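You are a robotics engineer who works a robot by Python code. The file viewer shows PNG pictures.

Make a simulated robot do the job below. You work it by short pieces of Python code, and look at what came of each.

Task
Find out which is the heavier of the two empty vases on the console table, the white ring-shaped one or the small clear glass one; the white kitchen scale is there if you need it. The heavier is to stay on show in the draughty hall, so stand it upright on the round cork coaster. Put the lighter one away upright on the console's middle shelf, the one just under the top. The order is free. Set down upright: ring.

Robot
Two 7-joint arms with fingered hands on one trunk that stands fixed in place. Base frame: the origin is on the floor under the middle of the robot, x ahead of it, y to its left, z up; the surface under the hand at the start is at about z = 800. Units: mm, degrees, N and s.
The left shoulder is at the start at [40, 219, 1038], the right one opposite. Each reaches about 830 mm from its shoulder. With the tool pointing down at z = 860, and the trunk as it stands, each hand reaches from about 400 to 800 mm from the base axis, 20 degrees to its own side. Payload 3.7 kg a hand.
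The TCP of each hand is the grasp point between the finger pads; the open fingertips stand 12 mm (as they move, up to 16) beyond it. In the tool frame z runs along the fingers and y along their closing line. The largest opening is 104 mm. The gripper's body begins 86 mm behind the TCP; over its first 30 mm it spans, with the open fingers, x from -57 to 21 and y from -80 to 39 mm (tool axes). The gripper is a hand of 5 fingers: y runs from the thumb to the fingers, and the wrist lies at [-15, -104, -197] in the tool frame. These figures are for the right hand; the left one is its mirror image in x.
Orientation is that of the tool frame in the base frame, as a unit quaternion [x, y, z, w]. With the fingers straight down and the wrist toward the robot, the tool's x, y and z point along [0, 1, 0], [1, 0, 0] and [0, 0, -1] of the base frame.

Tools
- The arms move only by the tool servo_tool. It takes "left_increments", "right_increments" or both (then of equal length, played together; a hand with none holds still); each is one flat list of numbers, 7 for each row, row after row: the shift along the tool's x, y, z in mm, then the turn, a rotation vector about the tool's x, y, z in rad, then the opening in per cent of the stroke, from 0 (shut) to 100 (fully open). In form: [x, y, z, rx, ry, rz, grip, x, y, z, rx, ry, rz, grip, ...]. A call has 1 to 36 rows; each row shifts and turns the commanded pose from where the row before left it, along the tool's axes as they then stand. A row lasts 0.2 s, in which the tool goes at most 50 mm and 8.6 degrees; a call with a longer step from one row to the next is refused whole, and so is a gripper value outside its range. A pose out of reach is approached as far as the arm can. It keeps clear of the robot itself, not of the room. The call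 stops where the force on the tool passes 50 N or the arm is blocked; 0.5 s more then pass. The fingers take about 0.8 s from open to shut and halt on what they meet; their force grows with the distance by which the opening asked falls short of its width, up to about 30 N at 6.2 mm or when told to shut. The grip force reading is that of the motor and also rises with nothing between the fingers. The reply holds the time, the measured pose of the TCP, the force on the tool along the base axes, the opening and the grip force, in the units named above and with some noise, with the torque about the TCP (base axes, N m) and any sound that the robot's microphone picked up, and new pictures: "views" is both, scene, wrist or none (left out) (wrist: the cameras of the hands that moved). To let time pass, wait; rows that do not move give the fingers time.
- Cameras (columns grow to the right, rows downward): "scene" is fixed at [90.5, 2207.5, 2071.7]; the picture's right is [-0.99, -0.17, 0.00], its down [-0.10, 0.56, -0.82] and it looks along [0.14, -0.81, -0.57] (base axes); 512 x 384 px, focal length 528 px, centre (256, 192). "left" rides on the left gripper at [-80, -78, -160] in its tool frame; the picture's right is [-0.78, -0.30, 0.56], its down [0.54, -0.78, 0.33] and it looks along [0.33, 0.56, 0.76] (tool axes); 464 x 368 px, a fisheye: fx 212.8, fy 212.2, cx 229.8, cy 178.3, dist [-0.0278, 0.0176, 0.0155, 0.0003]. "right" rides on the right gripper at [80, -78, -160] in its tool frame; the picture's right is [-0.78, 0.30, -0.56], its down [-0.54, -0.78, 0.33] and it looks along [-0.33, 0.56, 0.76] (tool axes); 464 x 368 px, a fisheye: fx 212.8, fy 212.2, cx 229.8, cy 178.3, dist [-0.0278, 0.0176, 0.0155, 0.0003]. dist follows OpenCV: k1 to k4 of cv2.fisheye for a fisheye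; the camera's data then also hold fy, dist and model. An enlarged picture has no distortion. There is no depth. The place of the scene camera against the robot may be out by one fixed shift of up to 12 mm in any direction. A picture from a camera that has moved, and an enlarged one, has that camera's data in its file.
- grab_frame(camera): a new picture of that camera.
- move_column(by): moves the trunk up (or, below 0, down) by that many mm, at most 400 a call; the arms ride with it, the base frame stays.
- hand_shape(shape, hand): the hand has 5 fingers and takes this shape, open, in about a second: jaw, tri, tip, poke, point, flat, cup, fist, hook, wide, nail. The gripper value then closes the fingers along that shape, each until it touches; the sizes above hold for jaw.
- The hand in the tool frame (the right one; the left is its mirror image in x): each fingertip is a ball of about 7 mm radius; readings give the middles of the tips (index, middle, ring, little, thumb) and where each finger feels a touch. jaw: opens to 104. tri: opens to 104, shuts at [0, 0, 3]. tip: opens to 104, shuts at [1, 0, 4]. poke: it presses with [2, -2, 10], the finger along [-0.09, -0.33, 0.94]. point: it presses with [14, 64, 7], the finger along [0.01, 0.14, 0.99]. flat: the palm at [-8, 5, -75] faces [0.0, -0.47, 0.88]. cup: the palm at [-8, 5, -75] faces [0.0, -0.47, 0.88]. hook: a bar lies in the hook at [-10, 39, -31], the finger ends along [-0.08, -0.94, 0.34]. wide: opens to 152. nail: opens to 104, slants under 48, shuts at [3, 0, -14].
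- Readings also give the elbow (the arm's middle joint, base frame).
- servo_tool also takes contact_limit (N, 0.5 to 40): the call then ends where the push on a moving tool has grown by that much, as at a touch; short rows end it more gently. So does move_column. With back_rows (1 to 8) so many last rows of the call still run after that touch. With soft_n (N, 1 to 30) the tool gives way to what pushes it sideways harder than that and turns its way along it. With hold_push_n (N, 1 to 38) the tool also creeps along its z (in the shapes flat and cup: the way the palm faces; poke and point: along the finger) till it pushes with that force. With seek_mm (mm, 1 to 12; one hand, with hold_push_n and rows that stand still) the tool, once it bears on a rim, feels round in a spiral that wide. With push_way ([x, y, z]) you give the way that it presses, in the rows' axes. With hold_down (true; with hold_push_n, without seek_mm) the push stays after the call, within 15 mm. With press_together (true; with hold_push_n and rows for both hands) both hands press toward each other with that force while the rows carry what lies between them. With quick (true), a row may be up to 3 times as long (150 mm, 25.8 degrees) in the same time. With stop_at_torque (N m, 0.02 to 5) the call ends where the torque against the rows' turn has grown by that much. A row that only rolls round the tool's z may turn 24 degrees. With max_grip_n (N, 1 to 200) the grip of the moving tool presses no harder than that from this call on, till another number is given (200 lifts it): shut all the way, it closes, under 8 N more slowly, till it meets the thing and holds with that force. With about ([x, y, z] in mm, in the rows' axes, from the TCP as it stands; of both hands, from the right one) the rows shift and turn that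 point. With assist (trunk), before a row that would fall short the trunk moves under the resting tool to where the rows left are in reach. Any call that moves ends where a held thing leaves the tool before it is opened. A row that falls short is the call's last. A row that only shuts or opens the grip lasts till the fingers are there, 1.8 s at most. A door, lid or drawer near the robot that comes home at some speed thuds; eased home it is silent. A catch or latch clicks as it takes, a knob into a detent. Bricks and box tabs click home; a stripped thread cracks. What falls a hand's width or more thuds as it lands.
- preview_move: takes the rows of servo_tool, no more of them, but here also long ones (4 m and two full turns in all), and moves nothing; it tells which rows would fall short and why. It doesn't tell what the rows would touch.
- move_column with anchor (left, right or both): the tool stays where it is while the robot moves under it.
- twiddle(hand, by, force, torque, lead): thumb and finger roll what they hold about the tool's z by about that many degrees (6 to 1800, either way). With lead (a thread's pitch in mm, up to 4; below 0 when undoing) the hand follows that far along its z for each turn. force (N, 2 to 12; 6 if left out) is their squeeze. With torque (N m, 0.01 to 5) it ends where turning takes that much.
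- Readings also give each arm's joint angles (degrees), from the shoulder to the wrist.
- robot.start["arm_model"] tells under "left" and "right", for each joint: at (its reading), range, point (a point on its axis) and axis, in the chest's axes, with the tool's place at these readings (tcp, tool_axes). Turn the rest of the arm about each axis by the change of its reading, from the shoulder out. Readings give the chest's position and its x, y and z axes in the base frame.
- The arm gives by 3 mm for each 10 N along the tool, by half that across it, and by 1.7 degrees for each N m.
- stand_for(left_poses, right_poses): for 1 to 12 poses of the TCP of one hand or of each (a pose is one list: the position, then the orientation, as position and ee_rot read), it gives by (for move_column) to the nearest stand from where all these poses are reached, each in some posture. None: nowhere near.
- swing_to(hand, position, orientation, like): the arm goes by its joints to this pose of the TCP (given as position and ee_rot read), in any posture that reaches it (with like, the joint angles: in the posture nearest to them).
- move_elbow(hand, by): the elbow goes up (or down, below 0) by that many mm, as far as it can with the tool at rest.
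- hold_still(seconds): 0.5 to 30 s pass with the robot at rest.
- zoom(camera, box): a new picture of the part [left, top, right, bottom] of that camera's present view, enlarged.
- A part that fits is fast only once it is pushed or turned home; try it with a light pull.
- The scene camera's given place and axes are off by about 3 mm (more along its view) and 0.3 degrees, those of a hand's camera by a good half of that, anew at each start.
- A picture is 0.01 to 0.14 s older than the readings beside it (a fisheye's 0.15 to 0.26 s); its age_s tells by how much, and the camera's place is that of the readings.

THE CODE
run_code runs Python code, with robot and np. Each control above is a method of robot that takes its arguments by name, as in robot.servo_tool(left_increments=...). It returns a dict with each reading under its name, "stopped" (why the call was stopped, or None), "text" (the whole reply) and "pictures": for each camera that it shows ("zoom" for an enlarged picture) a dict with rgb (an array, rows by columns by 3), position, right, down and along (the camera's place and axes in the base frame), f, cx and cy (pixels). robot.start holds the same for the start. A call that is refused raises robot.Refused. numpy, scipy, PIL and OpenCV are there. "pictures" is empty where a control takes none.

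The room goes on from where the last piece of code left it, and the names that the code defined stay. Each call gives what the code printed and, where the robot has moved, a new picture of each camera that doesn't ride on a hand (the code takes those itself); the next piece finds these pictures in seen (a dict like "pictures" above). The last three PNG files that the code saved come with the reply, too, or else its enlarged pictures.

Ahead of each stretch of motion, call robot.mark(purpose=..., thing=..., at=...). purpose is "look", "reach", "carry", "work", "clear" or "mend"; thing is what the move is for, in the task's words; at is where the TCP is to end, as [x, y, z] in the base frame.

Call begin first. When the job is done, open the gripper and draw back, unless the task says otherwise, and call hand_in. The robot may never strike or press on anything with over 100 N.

Request:
begin()

```text
The code runs in /workdir/runs/start0.
time_s: 0.0
left_position: [393.8, 459.6, 1059.8]
left_ee_rot: [0.707, 0.707, 0.0, 0.0]
left_ft_force: [0.0, -0.4, 0.4]
left_moment: [-0.01, -0.01, -0.01]
left_gripper_width: 103.5
left_finger_force: 0.1
left_shape: jaw
left_fingertips: [[-5.9, 58.2, 2.5], [10.7, 59.2, 3.0], [27.9, 60.8, 0.0], [43.0, 57.2, -18.9], [0.0, -59.1, 2.2]]
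left_joint angles: [12.5, 100.2, 21.5, 101.5, 98.4, -84.9, 15.1]
left_elbow: [43.7, 529.6, 1104.2]
right_position: [426.0, 22.3, 1118.1]
right_ee_rot: [0.708, 0.706, -0.001, 0.0]
right_ft_force: [-0.3, 0.8, -0.2]
right_moment: [0.04, -0.03, 0.0]
right_gripper_width: 103.6
right_finger_force: 0.1
right_shape: jaw
right_fingertips: [[6.1, 57.3, 3.1], [-10.5, 59.2, 4.0], [-27.9, 59.7, -0.4], [-42.0, 56.9, -19.1], [-0.1, -59.0, 2.0]]
right_joint angles: [125.4, 13.1, -78.3, 91.7, -91.2, 101.3, -101.6]
right_elbow: [295.4, -271.4, 1222.4]
trunk travel left (down, up): [-275.0, 196.0]
chest position: [0.4, 2.2, 1036.8]
chest axes: [[1.0, 0.0, -0.0007], [0.0, 1.0, -0.0021], [0.0007, 0.0021, 1.0]]
at 0 s; pictures: scene
```

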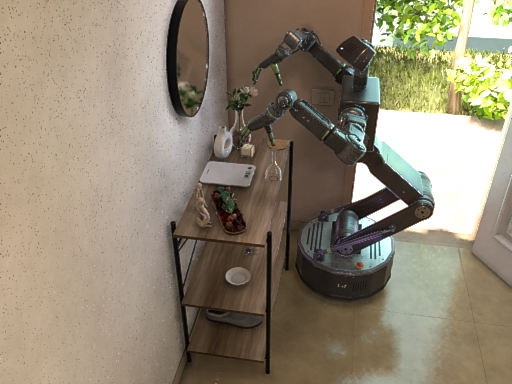

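```python
from PIL import Image
import json
def save(p,name,scale=1):
    im=Image.fromarray(p['rgb'].astype(np.uint8))
    if scale!=1: im=im.resize((int(im.width*scale),int(im.height*scale)),Image.LANCZOS)
    im.save(name)
print(robot.start.keys())
print({k:v for k,v in robot.start['pictures']['scene'].items() if k!='rgb'})
print(robot.start['arm_model'])
z=robot.zoom(camera='scene',box=[190,100,310,190]); print(z['text']); Z0=z['pictures']['zoom']; save(Z0,'z0.png',2)
l=robot.grab_frame(camera='left'); L0=l['pictures']['left']; save(L0,'l0.png',2)
r=robot.grab_frame(camera='right'); R0=r['pictures']['right']; save(R0,'r0.png',2)
print({k:v for k,v in L0.items() if k!='rgb'})
print({k:v for k,v in Z0.items() if k!='rgb'}, Z0['rgb'].shape)
```

```text
dict_keys(['stopped', 'text', 'time_s', 'left_position', 'left_ee_rot', 'left_ft_force', 'left_moment', 'left_gripper_width', 'left_finger_force', 'left_shape', 'left_fingertips', 'left_joint angles', 'left_elbow', 'right_position', 'right_ee_rot', 'right_ft_force', 'right_moment', 'right_gripper_width', 'right_finger_force', 'right_shape', 'right_fingertips', 'right_joint angles', 'right_elbow', 'trunk travel left (down, up)', 'chest position', 'chest axes', 'pictures', 'arm_model'])
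{'position': array([  90.5, 2207.5, 2071.7]), 'right': array([-0.9854, -0.17  ,  0.    ]), 'down': array([-0.0969,  0.5617, -0.8216]), 'along': array([ 0.1397, -0.8097, -0.57  ]), 'f': 527.5, 'cx': 256.0, 'cy': 192.0, 'age_s': 0.093}
{'left': {'at': [12.49, 100.24, 21.48, 101.53, 98.45, -84.89, 15.11], 'range': [[-66.0, 170.0], [-23.0, 147.0], [-147.0, 147.0], [2.0, 144.0], [-164.0, 164.0], [-115.0, 115.0], [-172.0, 172.0]], 'point': [[39.3, 148.4, 0.9], [39.3, 216.9, 1.1], [35.7, 310.6, 17.8], [43.7, 527.7, 67.8], [123.2, 522.2, 121.0], [286.7, 470.1, 222.0], [319.8, 470.2, 178.1]], 'axis': [[0.0, -1.0, -0.0021], [0.9762, -0.0005, 0.2169], [0.0385, -0.9837, -0.1755], [0.5561, 0.1671, -0.8141], [-0.8212, 0.2615, -0.5072], [-0.2085, -0.9648, -0.16], [-0.6023, -0.0022, 0.7982]], 'slides': [False, False, False, False, False, False, False], 'tcp': [391.3, 455.7, 24.8], 'tool_axes': [[0.0004, 1.0, 0.0031], [1.0, -0.0004, 0.0007], [0.0007, 0.0031, -1.0]]}, 'right': {'at': [125.44, 13.11, -78.33, 91.71, -91.17, 101.33, -101.57], 'range': [[-66.0, 170.0], [-23.0, 147.0], [-147.0, 147.0], [2.0, 144.0], [-164.0, 164.0], [-115.0, 115.0], [-172.0, 172.0]], 'point': [[39.3, -152.8, 0.3], [39.3, -221.3, 0.1], [114.8, -243.0, 53.9], [292.2, -274.6, 185.2], [311.8, -188.6, 222.8], [319.7, 2.4, 278.2], [352.8, 2.5, 234.3]], 'axis': [[0.0, -1.0, -0.0021], [0.5804, 0.0017, -0.8144], [0.7932, -0.2279, 0.5648], [-0.6057, -0.1986, 0.7705], [0.0397, 0.9596, 0.2786], [-0.7822, 0.2033, -0.5889], [0.6018, 0.0022, -0.7986]], 'slides': [False, False, False, False, False, False, False], 'tcp': [424.2, 18.0, 81.0], 'tool_axes': [[0.001, 1.0, 0.0035], [1.0, -0.001, 0.0], [0.0, 0.0035, -1.0]]}}
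4.27 times; it has an f, cx and cy of its own
{'position': array([ 316. ,  379.8, 1219.7]), 'right': array([-0.2962, -0.7761, -0.5567]), 'down': array([-0.776 ,  0.5354, -0.3334]), 'along': array([ 0.5568,  0.3332, -0.7608]), 'f': 212.8, 'cx': 229.8, 'cy': 178.3, 'fy': 212.2, 'dist': array([-0.0278,  0.0176,  0.0155,  0.0003]), 'model': 'fisheye', 'age_s': 0.195}
{'position': array([  90.5, 2207.5, 2071.7]), 'right': array([-0.9854, -0.17  ,  0.    ]), 'down': array([-0.0969,  0.5617, -0.8216]), 'along': array([ 0.1397, -0.8097, -0.57  ]), 'f': 2250.7, 'cx': 281.6, 'cy': 392.5, 'age_s': 0.093} (384, 512, 3)
at 0 s; pictures: z0.png, l0.png, r0.png
```

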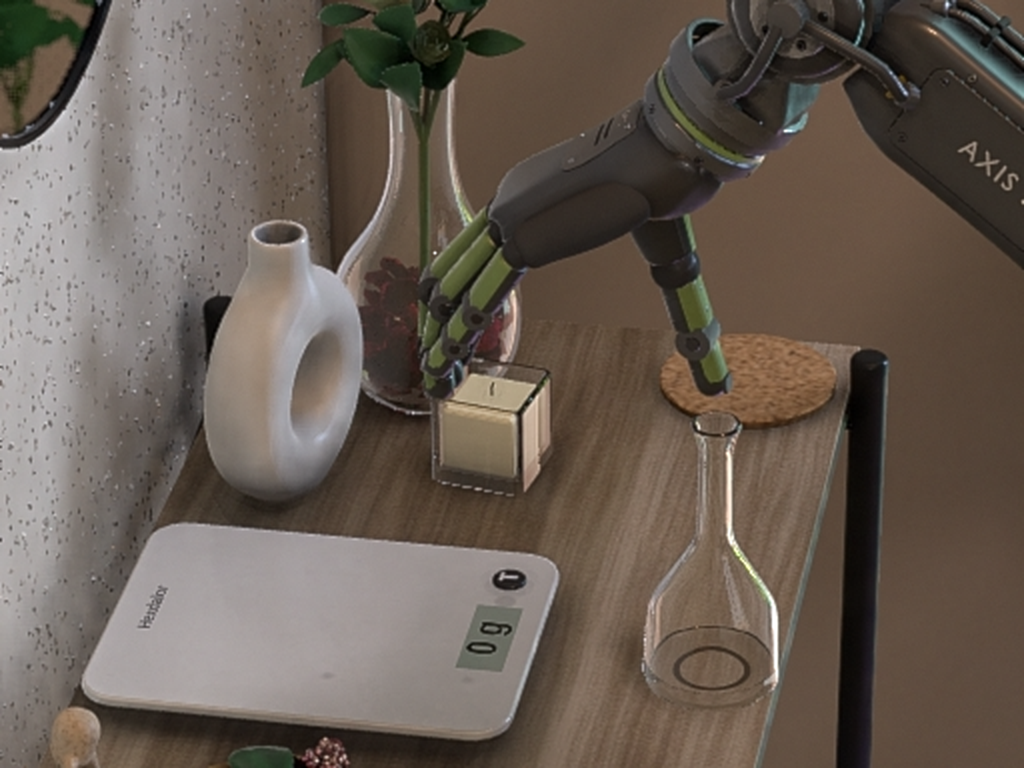

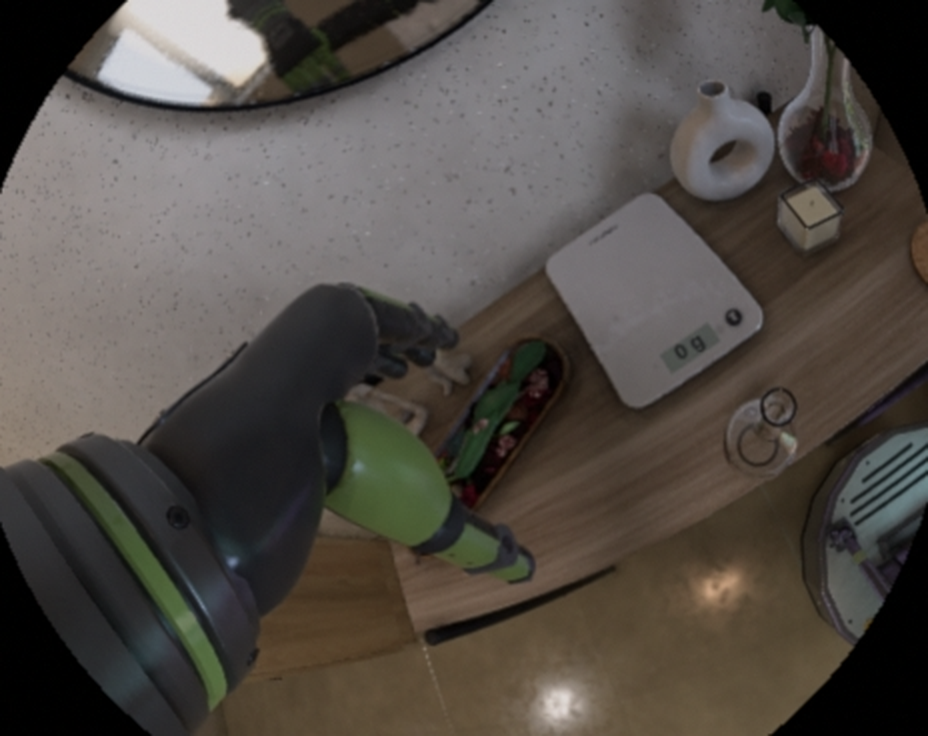

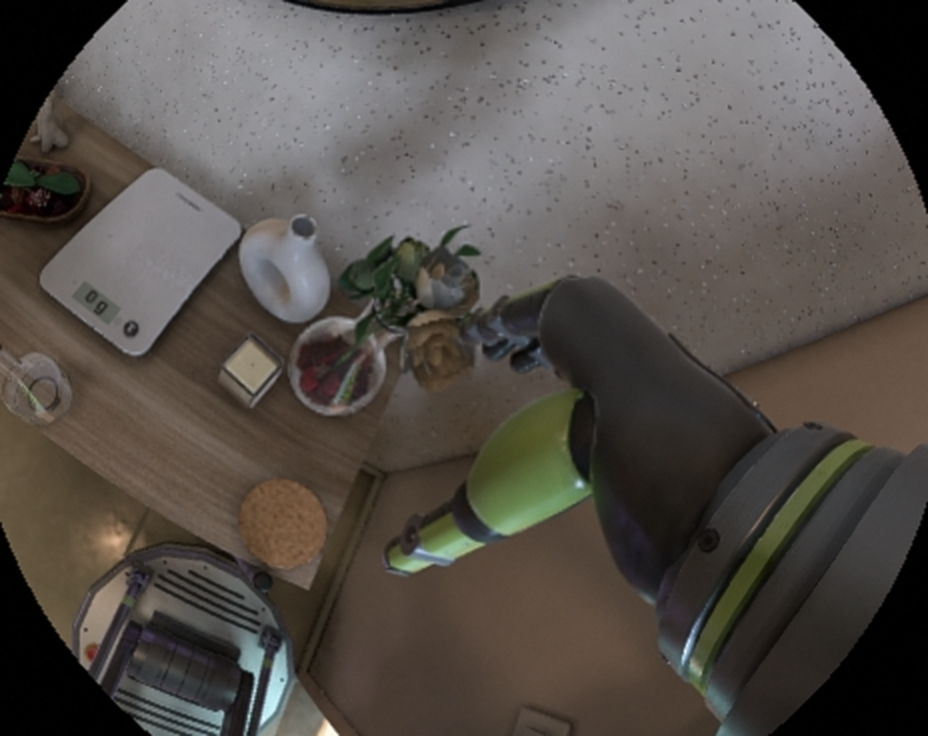

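```python
import cv2
from scipy.spatial.transform import Rotation as Rot
def ray(p,u,v):
    x=(u-p['cx'])/p['f']; y=(v-p['cy'])/p.get('fy',p['f'])
    if p.get('model')=='fisheye':
        td=np.hypot(x,y); th=td; k=p['dist']
        for i in range(30):
            th=td/(1+k[0]*th**2+k[1]*th**4+k[2]*th**6+k[3]*th**8)
        d=np.array([x/td*np.sin(th),y/td*np.sin(th),np.cos(th)])
    else: d=np.array([x,y,1.])
    d=d[0]*p['right']+d[1]*p['down']+d[2]*p['along']
    return np.array(p['position'],float),d/np.linalg.norm(d)
def proj(p,X):
    d=np.array(X,float)-p['position']; c=np.array([d@p['right'],d@p['down'],d@p['along']])
    if p.get('model')=='fisheye':
        r=np.hypot(c[0],c[1]); th=np.arctan2(r,c[2]); k=p['dist']
        td=th*(1+k[0]*th**2+k[1]*th**4+k[2]*th**6+k[3]*th**8)
        return np.array([p['cx']+p['f']*td*c[0]/r,p['cy']+p['fy']*td*c[1]/r])
    return np.array([p['cx']+p['f']*c[0]/c[2],p['cy']+p.get('fy',p['f'])*c[1]/c[2]])
def tri(*obs):
    A=np.zeros((3,3));b=np.zeros(3);rs=[]
    for p,u,v in obs:
        o,d=ray(p,u,v);M=np.eye(3)-np.outer(d,d);A+=M;b+=M@o;rs.append((o,M))
    X=np.linalg.solve(A,b)
    return X.round(1),[round(float(np.linalg.norm(M@(X-o))),1) for o,M in rs]
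def onz(p,u,v,z):
    o,d=ray(p,u,v);return (o+d*(z-o[2])/d[2]).round(1)
def zm(cam,box,name,s=2):
    p=robot.zoom(camera=cam,box=box)['pictures']['zoom'];save(p,name,s);print(name,p['rgb'].shape,{k:v for k,v in p.items() if k!='rgb'});return p
ZL1=zm('left',[320,25,440,135],'zl1.png')
ZR1=zm('right',[105,95,215,215],'zr1.png')
ZL2=zm('left',[335,165,425,255],'zl2.png')
```

```text
zl1.png (464, 464, 3) {'position': array([ 316. ,  379.8, 1219.7]), 'right': array([-0.2962, -0.7761, -0.5567]), 'down': array([-0.776 ,  0.5354, -0.3334]), 'along': array([ 0.5568,  0.3332, -0.7608]), 'f': 241.3, 'cx': -53.7, 'cy': 517.3, 'age_s': 0.195}
zr1.png (464, 464, 3) {'position': array([ 348.6,  103.5, 1277. ]), 'right': array([ 0.2955, -0.7763,  0.5568]), 'down': array([-0.7782, -0.5337, -0.3312]), 'along': array([ 0.5542, -0.3354, -0.7618]), 'f': 683.5, 'cx': 500.3, 'cy': 327.2, 'age_s': 0.18}
zl2.png (464, 464, 3) {'position': array([ 316. ,  379.8, 1219.7]), 'right': array([-0.2962, -0.7761, -0.5567]), 'down': array([-0.776 ,  0.5354, -0.3334]), 'along': array([ 0.5568,  0.3332, -0.7608]), 'f': 545.5, 'cx': -296.6, 'cy': 106.4, 'age_s': 0.195}
at 0 s; pictures: zl1.png, zr1.png, zl2.png
```

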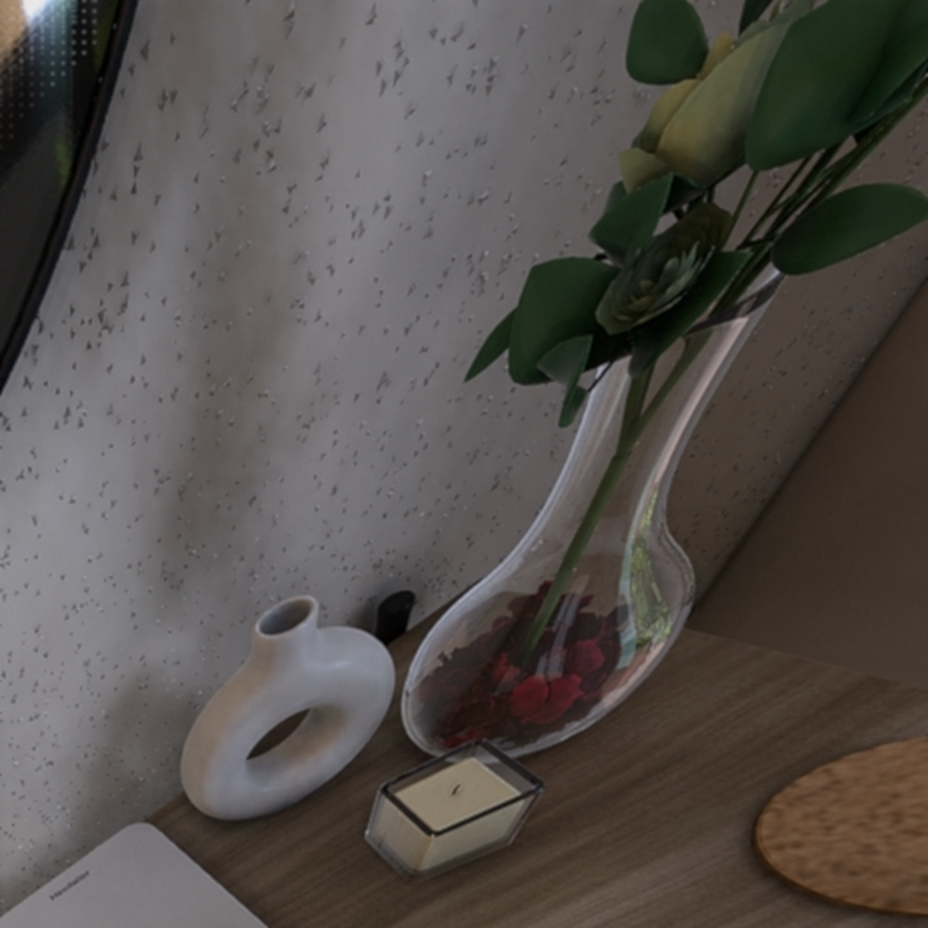

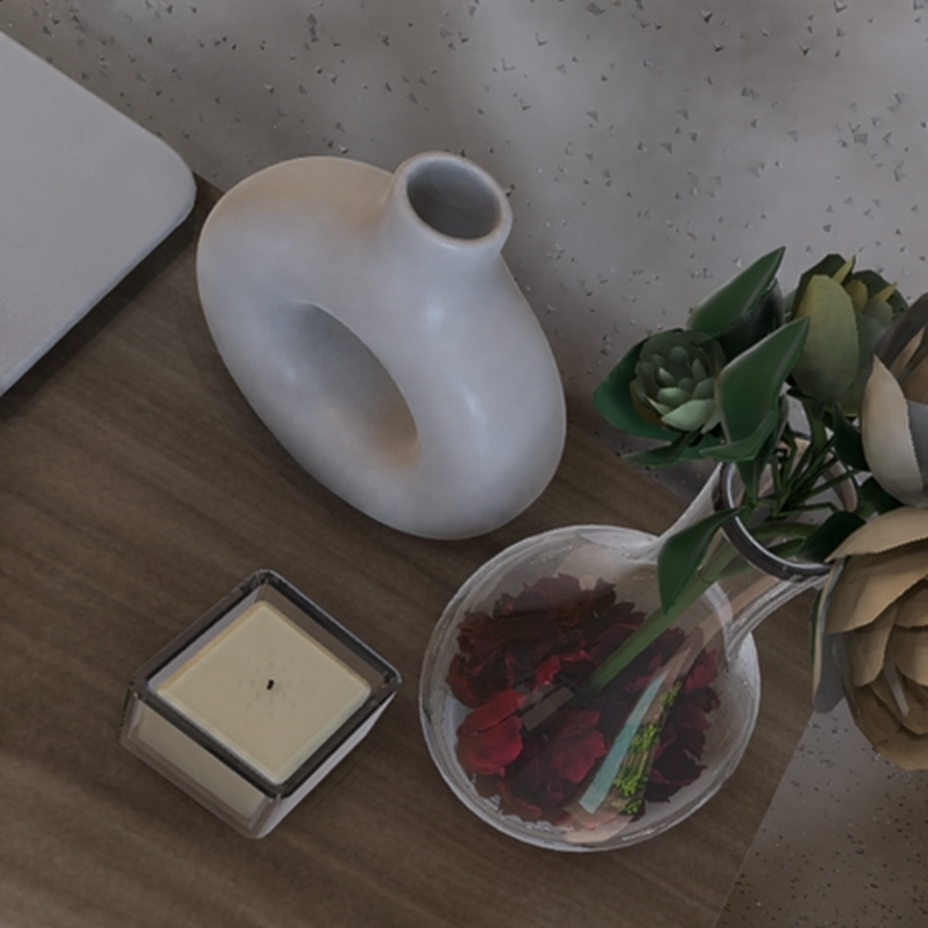

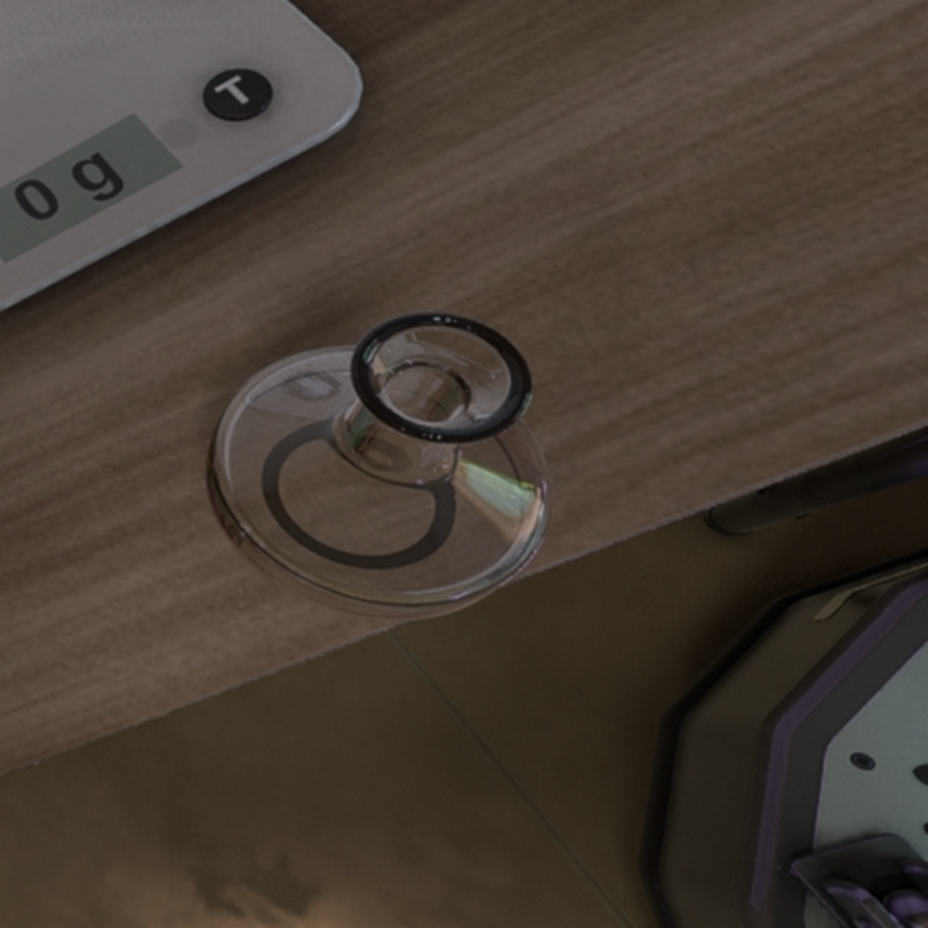

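```python
def h(p,u,v,s=2): return (p,(u+.5)/s-.5,(v+.5)/s-.5)
print('ring mouth',tri(h(ZL1,287,616),h(ZR1,455,197),h(Z0,279,233)), tri(h(ZL1,287,616),h(ZR1,455,197)))
print('wick',tri(h(ZL1,456,794),h(ZR1,270,686),h(Z0,492,393)),tri(h(ZL1,456,794),h(ZR1,270,686)))
print('T',tri(h(ZL2,237,94),h(R0,131,329),h(Z0,509,579)),tri(h(ZL2,237,94),h(R0,131,329)))
print('glass mouth',tri(h(ZL2,442,376),h(Z0,716,424)))
print('glass base',tri(h(ZL2,358,494),h(Z0,711,666)),tri(h(ZL2,358,494),h(R0,44,393)))
print('coaster',tri(h(R0,283,523),h(Z0,748,377)))
ZS2=zm('scene',[160,200,300,384],'zs2.png')
ZS3=zm('scene',[245,135,305,195],'zs3.png')
ZR2=zm('right',[105,225,185,305],'zr2.png')
```

```text
ring mouth (array([596.6, 160.3, 961.9]), [5.1, 3.2, 3.0]) (array([603.2, 159.5, 954.1]), [2.4, 2.4])
wick (array([491.4, 131.9, 860.8]), [4.8, 5.0, 3.9]) (array([497.1, 130.1, 850. ]), [2.8, 2.8])
T (array([457.4, 270.2, 833. ]), [3.2, 4.9, 4.0]) (array([461.9, 271.2, 824. ]), [2.3, 2.3])
glass mouth (array([343.8, 318.3, 965.4]), [2.7, 2.7])
glass base (array([343.1, 318.7, 824.4]), [2.3, 2.3]) (array([350.1, 316.9, 809.5]), [3.6, 3.6])
coaster (array([369.1,  23.5, 824.5]), [6.4, 6.4])
zs2.png (384, 512, 3) {'position': array([  90.5, 2207.5, 2071.7]), 'right': array([-0.9854, -0.17  ,  0.    ]), 'down': array([-0.0969,  0.5617, -0.8216]), 'along': array([ 0.1397, -0.8097, -0.57  ]), 'f': 1100.9, 'cx': 310.3, 'cy': -16.7, 'age_s': 0.093}
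zs3.png (384, 512, 3) {'position': array([  90.5, 2207.5, 2071.7]), 'right': array([-0.9854, -0.17  ,  0.    ]), 'down': array([-0.0969,  0.5617, -0.8216]), 'along': array([ 0.1397, -0.8097, -0.57  ]), 'f': 3376.1, 'cx': 134.4, 'cy': 364.8, 'age_s': 0.093}
zr2.png (464, 464, 3) {'position': array([ 348.6,  103.5, 1277. ]), 'right': array([ 0.2955, -0.7763,  0.5568]), 'down': array([-0.7782, -0.5337, -0.3312]), 'along': array([ 0.5542, -0.3354, -0.7618]), 'f': 813.4, 'cx': 639.3, 'cy': -185.4, 'age_s': 0.18}
at 0 s; pictures: zs2.png, zs3.png, zr2.png
```

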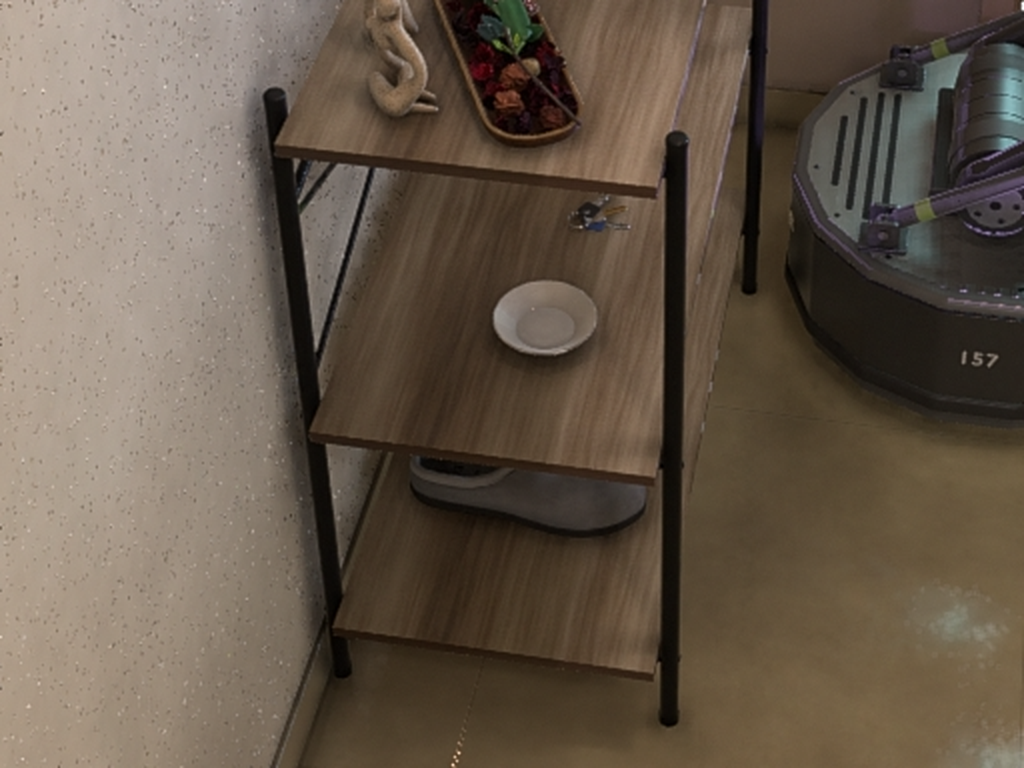

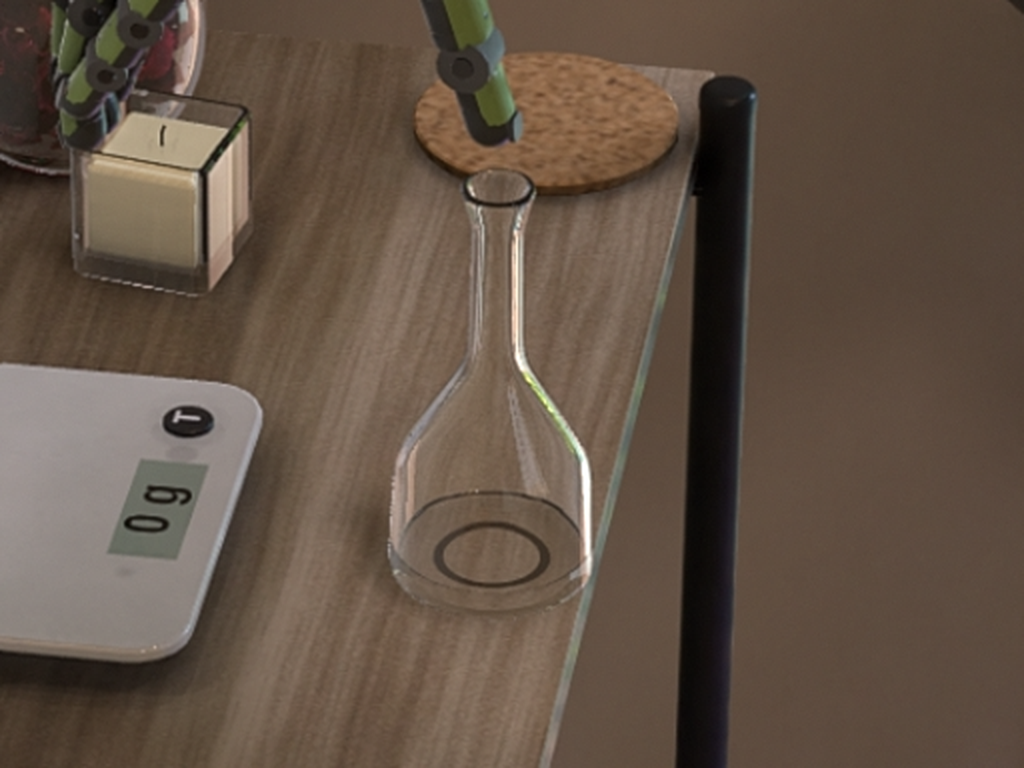

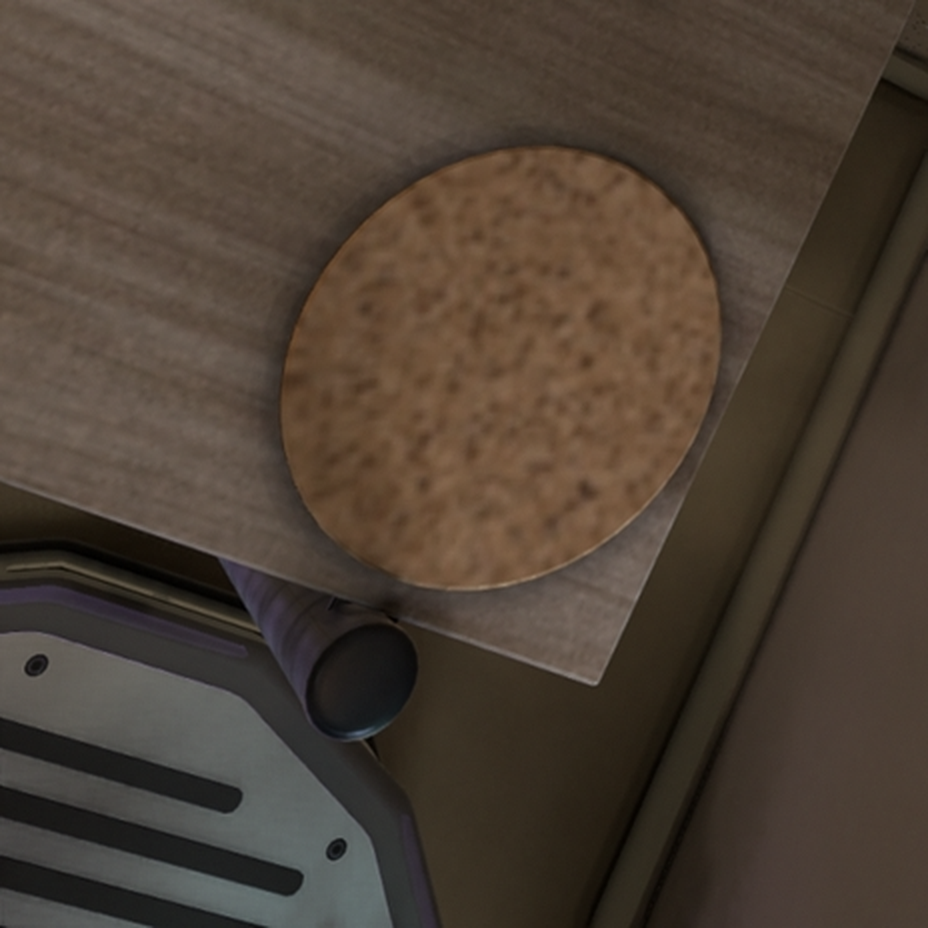

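```python
ZL3=zm('left',[268,90,390,212],'zl3.png')
ZR3=zm('right',[15,78,125,188],'zr3.png')
ZS4=zm('scene',[195,118,265,192],'zs4.png')
```

```text
zl3.png (464, 464, 3) {'position': array([ 316. ,  379.8, 1219.7]), 'right': array([-0.2962, -0.7761, -0.5567]), 'down': array([-0.776 ,  0.5354, -0.3334]), 'along': array([ 0.5568,  0.3332, -0.7608]), 'f': 551.0, 'cx': -100.7, 'cy': 332.3, 'age_s': 0.195}
zr3.png (464, 464, 3) {'position': array([ 348.6,  103.5, 1277. ]), 'right': array([ 0.2955, -0.7763,  0.5568]), 'down': array([-0.7782, -0.5337, -0.3312]), 'along': array([ 0.5542, -0.3354, -0.7618]), 'f': 383.0, 'cx': 670.8, 'cy': 375.3, 'age_s': 0.18}
zs4.png (384, 512, 3) {'position': array([  90.5, 2207.5, 2071.7]), 'right': array([-0.9854, -0.17  ,  0.    ]), 'down': array([-0.0969,  0.5617, -0.8216]), 'along': array([ 0.1397, -0.8097, -0.57  ]), 'f': 2737.4, 'cx': 390.9, 'cy': 384.0, 'age_s': 0.093}
at 0 s; pictures: zl3.png, zr3.png, zs4.png
```

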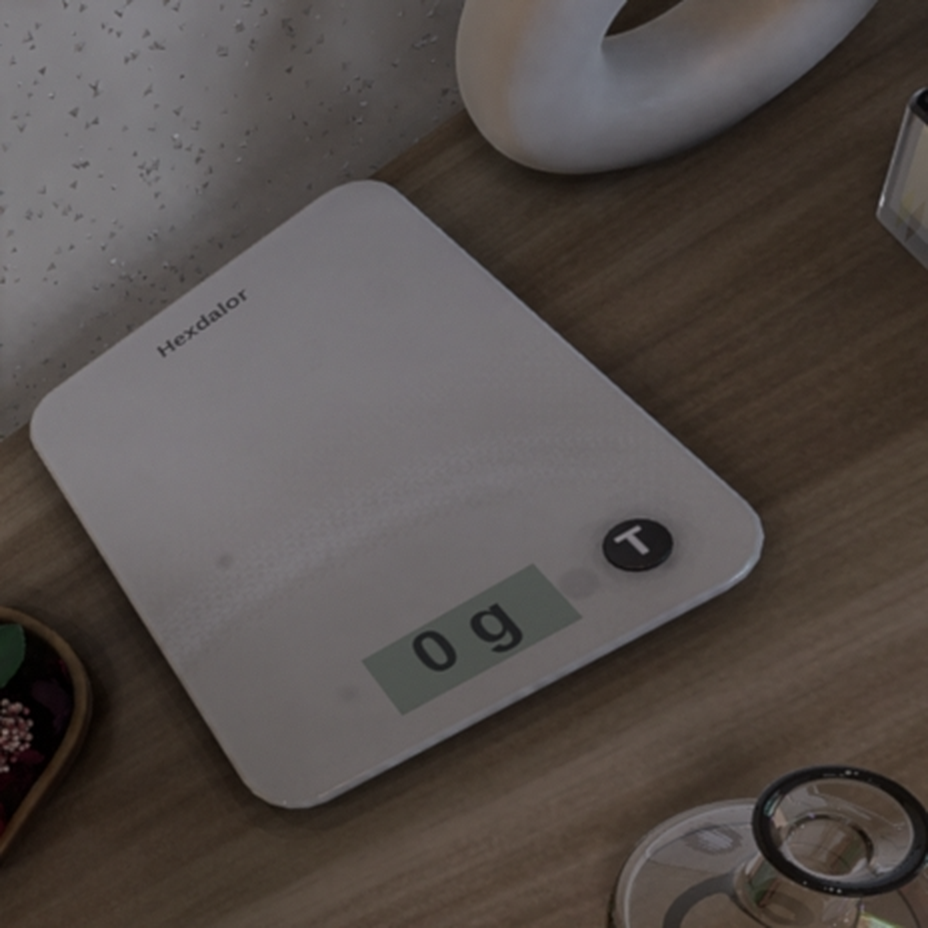

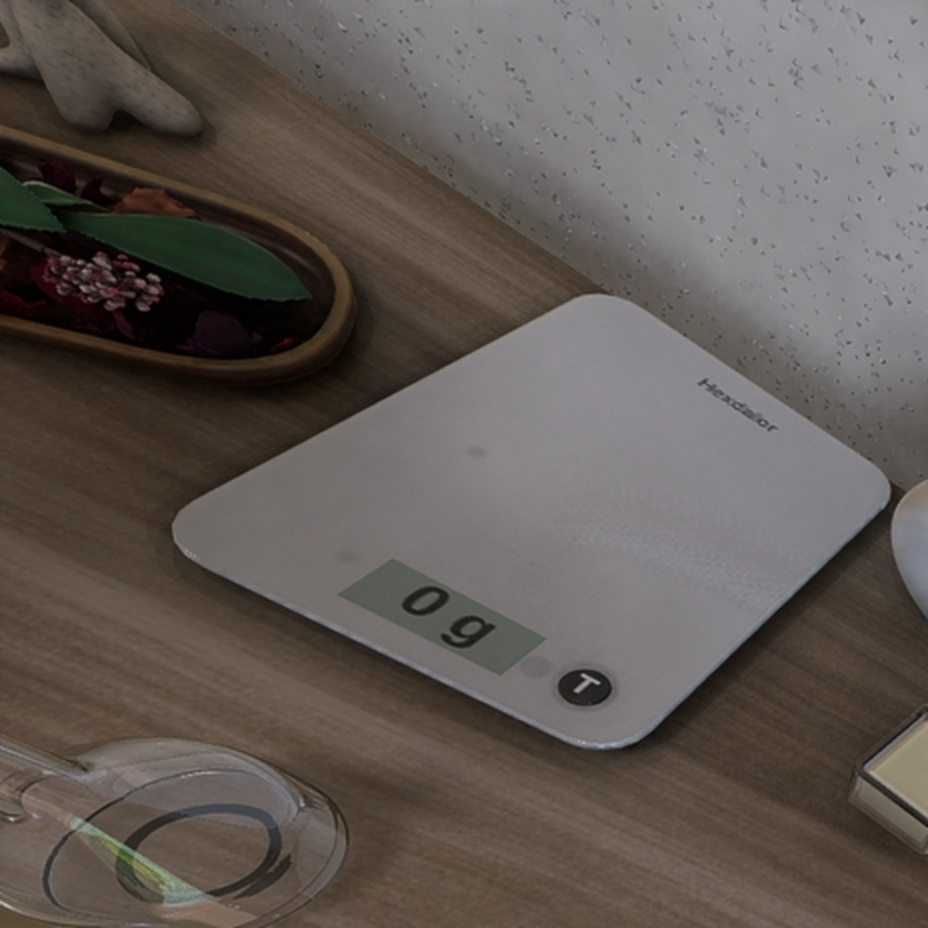

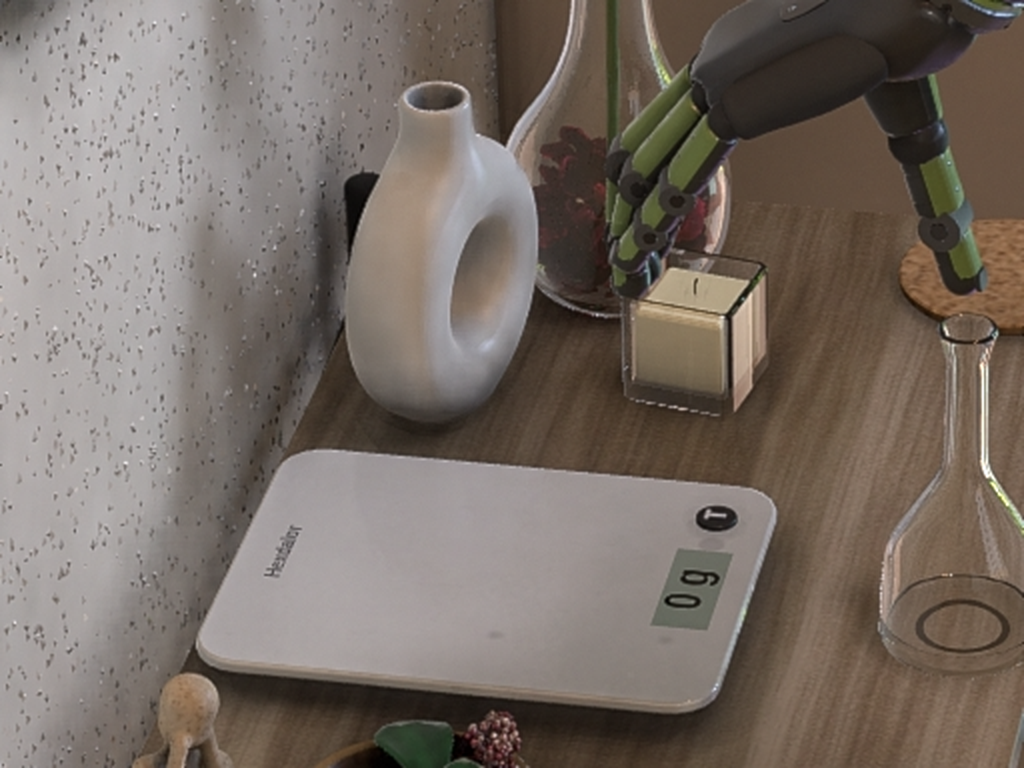

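```python
from scipy.optimize import least_squares
for p in (Z0,ZS2,ZS3,ZS4): p['cam']='S'
for p in (L0,ZL1,ZL2,ZL3): p['cam']='L'
for p in (R0,ZR1,ZR2,ZR3): p['cam']='R'
def t3(l,r,s): return [h(ZL3,*l),h(ZR3,*r),h(ZS4,*s)]
PTS={'dTL':t3((361,660),(391,558),(651,625)),'dTR':t3((534,564),(546,635),(678,548)),'dBR':t3((582,617),(503,674),(732,553)),'dBL':t3((402,715),(337,595),(707,630)),
'T':t3((637,544),(585,687),(716,517)),'s1':t3((225,561),(476,452),(495,635)),'s2':t3((348,693),(347,555),(666,639)),'H':t3((163,351),(705,386),(271,574)),'r':t3((244,293),(772,428),(295,529)),
'ring':[h(ZL1,287,616),h(ZR1,455,197),h(ZS4,435,97)],'wick':[h(ZL1,455,796),h(ZR1,268,688),h(ZS4,696,295)],
'corner':[h(ZR2,598,685),h(ZS3,716,72)],'post':[h(ZR2,362,682),h(ZS3,728,91)],'coaster':[h(ZR2,501,368),h(ZS3,547,119)],
'gm':[h(ZL2,442,376),h(ZS3,499,187)],'gb':[h(ZL2,358,494),h(ZS3,492,554),h(ZR3,198,856)]}
names=list(PTS)
def corr(p,C):
    q=dict(p);c=C[p['cam']];R=Rot.from_rotvec(c[3:]).as_matrix()
    q['position']=p['position']+c[:3]
    for k in('right','down','along'): q[k]=R@p[k]
    return q
def res(x):
    C={'S':x[0:6],'L':x[6:12],'R':x[12:18]};r=[]
    r+=list(C['S'][:3]/7)+list(C['S'][3:]/np.radians(.25))
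    for k in 'LR': r+=list(C[k][:3]/1.8)+list(C[k][3:]/np.radians(.2))
    for i,n in enumerate(names):
        X=x[18+3*i:21+3*i]
        for p,u,v in PTS[n]:
            o,d=ray(corr(p,C),u,v);e=X-o;e=e-d*(e@d);r+=list(e/(.7 if n not in('gb','wick','coaster') else 1.5))
    p,u,v=h(ZS4,966,274);o,d=ray(corr(p,C),u,v);e=np.array([393.8-59.1,459.6,1057.6])-o;r+=list((e-d*(e@d))/2)
    return np.array(r)
x0=np.r_[np.zeros(18),np.concatenate([tri(*PTS[n])[0] for n in names])]
s=least_squares(res,x0,x_scale=np.r_[([1]*3+[.002]*3)*3,np.ones(len(x0)-18)]);x=s.x
C={'S':x[0:6],'L':x[6:12],'R':x[12:18]}
for k in C: print(k,C[k][:3].round(1),np.degrees(C[k][3:]).round(2))
print(s.cost)
P={n:x[18+3*i:21+3*i] for i,n in enumerate(names)}
for n in names: print(n,P[n].round(1))
def hc(p,u,v,s=2): return h(corr(p,C),u,v,s)
zt=P['corner'][2]
for nm,o in dict(fl=hc(ZS2,656,188),bl=hc(ZS2,276,146),e1=hc(ZR2,0,483),e2=hc(ZL2,0,776),e3=hc(ZL2,928,425),b1=hc(ZR3,190,10),b2=hc(ZR1,210,183)).items(): print(nm,onz(*o,zt))
print('foot',onz(*hc(ZS2,668,718),0),onz(*hc(ZS2,342,672),0),onz(*hc(ZS2,749,290),0))
fl=onz(*hc(ZS2,656,188),zt)
for nm,uv in dict(topunder=(656,197),mid=(655,476),midunder=(655,485),low=(655,672),midb=(310,433)).items():
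    o,d=ray(*hc(ZS2,*uv));t=(fl[1]-o[1])/d[1];print(nm,(o+t*d).round(1))
```

```text
S [ 3.8  1.7 -4.3] [ 0.17 -0.02  0.16]
L [ 2.3  1.2 -0.3] [ 0.02 -0.08  0.13]
R [-1.3 -0.8  0. ] [ 0.01  0.04 -0.07]
9.763402878702282
dTL [475.4 356.8 820.4]
dTR [475.5 297.3 820.8]
dBR [452.4 296.8 820.1]
dBL [451.7 356.5 820.2]
T [463.7 271.8 821.3]
s1 [537.3 374.4 819.7]
s2 [467.5 366.3 820.6]
H [639.7 345.4 819.1]
r [639.3 308.4 819.6]
ring [607.1 159.5 950.7]
wick [499.  130.1 845.8]
corner [317.2 -37.6 801.1]
post [306.4  17.6 824.7]
coaster [372.1  20.7 808. ]
gm [351.  316.4 951.2]
gb [349.8 317.7 808.5]
fl [319.9 751.2 801.1]
bl [666.1 753.  801.1]
e1 [317.1 101.  801.1]
e2 [317.3 444.7 801.1]
e3 [317.6 212.7 801.1]
b1 [668.5 604.  801.1]
b2 [667.  248.6 801.1]
foot [307.  707.3   0. ] [677.6 710.4   0. ] [304.8  15.7   0. ]
topunder [319.9 751.2 790.7]
mid [317.9 751.2 433.6]
midunder [317.8 751.2 420.8]
low [315.5 751.2 134.4]
midb [666.4 751.2 429.5]
at 0 s; pictures: none, as the robot has not moved
```

```python
sil=[hc(ZR1,*uv) for uv in [(197,265),(205,222),(235,185),(280,163),(325,156),(370,163),(555,355),(566,420),(556,475),(520,518),(460,540),(400,530),(340,497),(280,440),(230,365),(205,310)]]
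sil+=[hc(ZS4,*uv) for uv in [(346,310),(352,250),(375,190),(355,365),(385,405),(480,405),(515,350),(535,280),(537,215),(520,165),(490,138)]]
sil+=[hc(ZL1,*uv) for uv in [(181,768),(195,718),(225,683),(195,805),(235,820),(290,803),(350,760),(388,705),(394,670),(380,640),(345,626)]]
sil+=[hc(ZR1,*uv) for uv in [(350,328),(395,380),(417,440)]]+[hc(ZS4,*uv) for uv in [(450,310),(462,255),(490,215)]]+[hc(ZL1,*uv) for uv in [(265,735),(290,716)]]
rays=[ray(*o) for o in sil]
a=np.linspace(0,2*np.pi,720)
def tr(x):
    c=x[:3];R,r,yaw=x[3:6];e=np.array([-np.sin(yaw),np.cos(yaw),0])
    pts=c+R*(np.outer(np.cos(a),e)+np.outer(np.sin(a),[0,0,1]))
    return [np.min(np.linalg.norm(np.cross(pts-o,d),axis=1))-r for o,d in rays]
s=least_squares(tr,[607,160,862,42,21,0],x_scale=[1,1,1,1,1,.02]);print(s.x.round(2),np.degrees(s.x[5]),np.round(s.fun,1))
def ax_r(o,c):
    O,d=ray(*o);n=np.cross(d,[0,0,1]);n/=np.linalg.norm(n);t=((np.array(c)-O[:2])@d[:2])/(d[:2]@d[:2]);return round(float((O-np.r_[c,0])@n),1),round(float(O[2]+t*d[2]),1)
print('ring neck',[ax_r(hc(ZS4,*uv),(607,159.5)) for uv in[(399,100),(471,97),(399,130),(474,130)]])
print('glass',[ax_r(hc(ZS3,*uv),(350.5,317)) for uv in[(463,188),(536,188),(471,230),(525,230),(470,290),(523,290),(468,350),(525,350),(440,400),(553,400),(397,460),(590,460),(388,550),(594,550)]])
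print('coaster',[onz(*hc(ZR2,*uv),806) for uv in[(281,410),(721,335),(545,146),(455,590)]])
print('saucer',onz(*hc(ZS2,545,315),450),'keys',onz(*hc(ZS2,598,215),435))
print('wall foot',onz(*hc(ZS2,302,768),0),onz(*hc(ZS2,275,760),0))
ZS5=zm('scene',[205,70,275,140],'zs5.png');ZS5['cam']='S'
ZR4=zm('right',[160,105,255,205],'zr4.png');ZR4['cam']='R'
ZS6=zm('scene',[140,0,320,135],'zs6.png');ZS6['cam']='S'
```

```text
[ 6.0471e+02  1.6039e+02  8.6144e+02  4.7840e+01  1.8180e+01 -3.1000e-01] -17.689490738350827 [  1.6   0.1  -2.1  -2.2   0.1   2.4   6.5   4.7   2.3  -1.4  -2.2  -1.1
   0.5   1.4   1.5   2.    1.6   2.9   3.4   0.3  -2.    1.5  -0.3  -1.5
  -2.   -2.2  -1.6  -1.2   3.2   3.2  -1.9   1.3  -0.3  -2.5  -4.4  -4.2
  -2.    1.5   1.5   2.6  -5.3  -2.1  -0.8 -13.6   6.    4.6]
ring neck [(-15.7, 949.8), (15.4, 950.0), (-16.3, 935.2), (16.1, 933.9)]
glass [(-12.2, 951.0), (11.6, 951.5), (-9.4, 935.1), (8.3, 935.5), (-9.3, 912.2), (8.1, 912.6), (-9.6, 889.0), (9.3, 889.4), (-18.6, 869.3), (19.0, 870.2), (-32.7, 845.5), (31.9, 847.0), (-35.4, 809.3), (34.2, 811.0)]
coaster [array([346.8,  59.8, 806. ]), array([396.5, -26.4, 806. ]), array([420.2,  37.6, 806. ]), array([326.1,   5. , 806. ])]
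saucer [464.5 567.3 450. ] keys [441.6 386.2 435. ]
wall foot [686.  837.8   0. ] [717.7 833.2   0. ]
zs5.png (384, 512, 3) {'position': array([  90.5, 2207.5, 2071.7]), 'right': array([-0.9854, -0.17  ,  0.    ]), 'down': array([-0.0969,  0.5617, -0.8216]), 'along': array([ 0.1397, -0.8097, -0.57  ]), 'f': 2893.8, 'cx': 343.8, 'cy': 669.3, 'age_s': 0.093}
zr4.png (464, 464, 3) {'position': array([ 348.6,  103.5, 1277. ]), 'right': array([ 0.2955, -0.7763,  0.5568]), 'down': array([-0.7782, -0.5337, -0.3312]), 'along': array([ 0.5542, -0.3354, -0.7618]), 'f': 912.6, 'cx': 337.9, 'cy': 343.5, 'age_s': 0.18}
zs6.png (384, 512, 3) {'position': array([  90.5, 2207.5, 2071.7]), 'right': array([-0.9854, -0.17  ,  0.    ]), 'down': array([-0.0969,  0.5617, -0.8216]), 'along': array([ 0.1397, -0.8097, -0.57  ]), 'f': 1500.5, 'cx': 330.0, 'cy': 546.1, 'age_s': 0.093}
at 0 s; pictures: zs5.png, zr4.png, zs6.png
```

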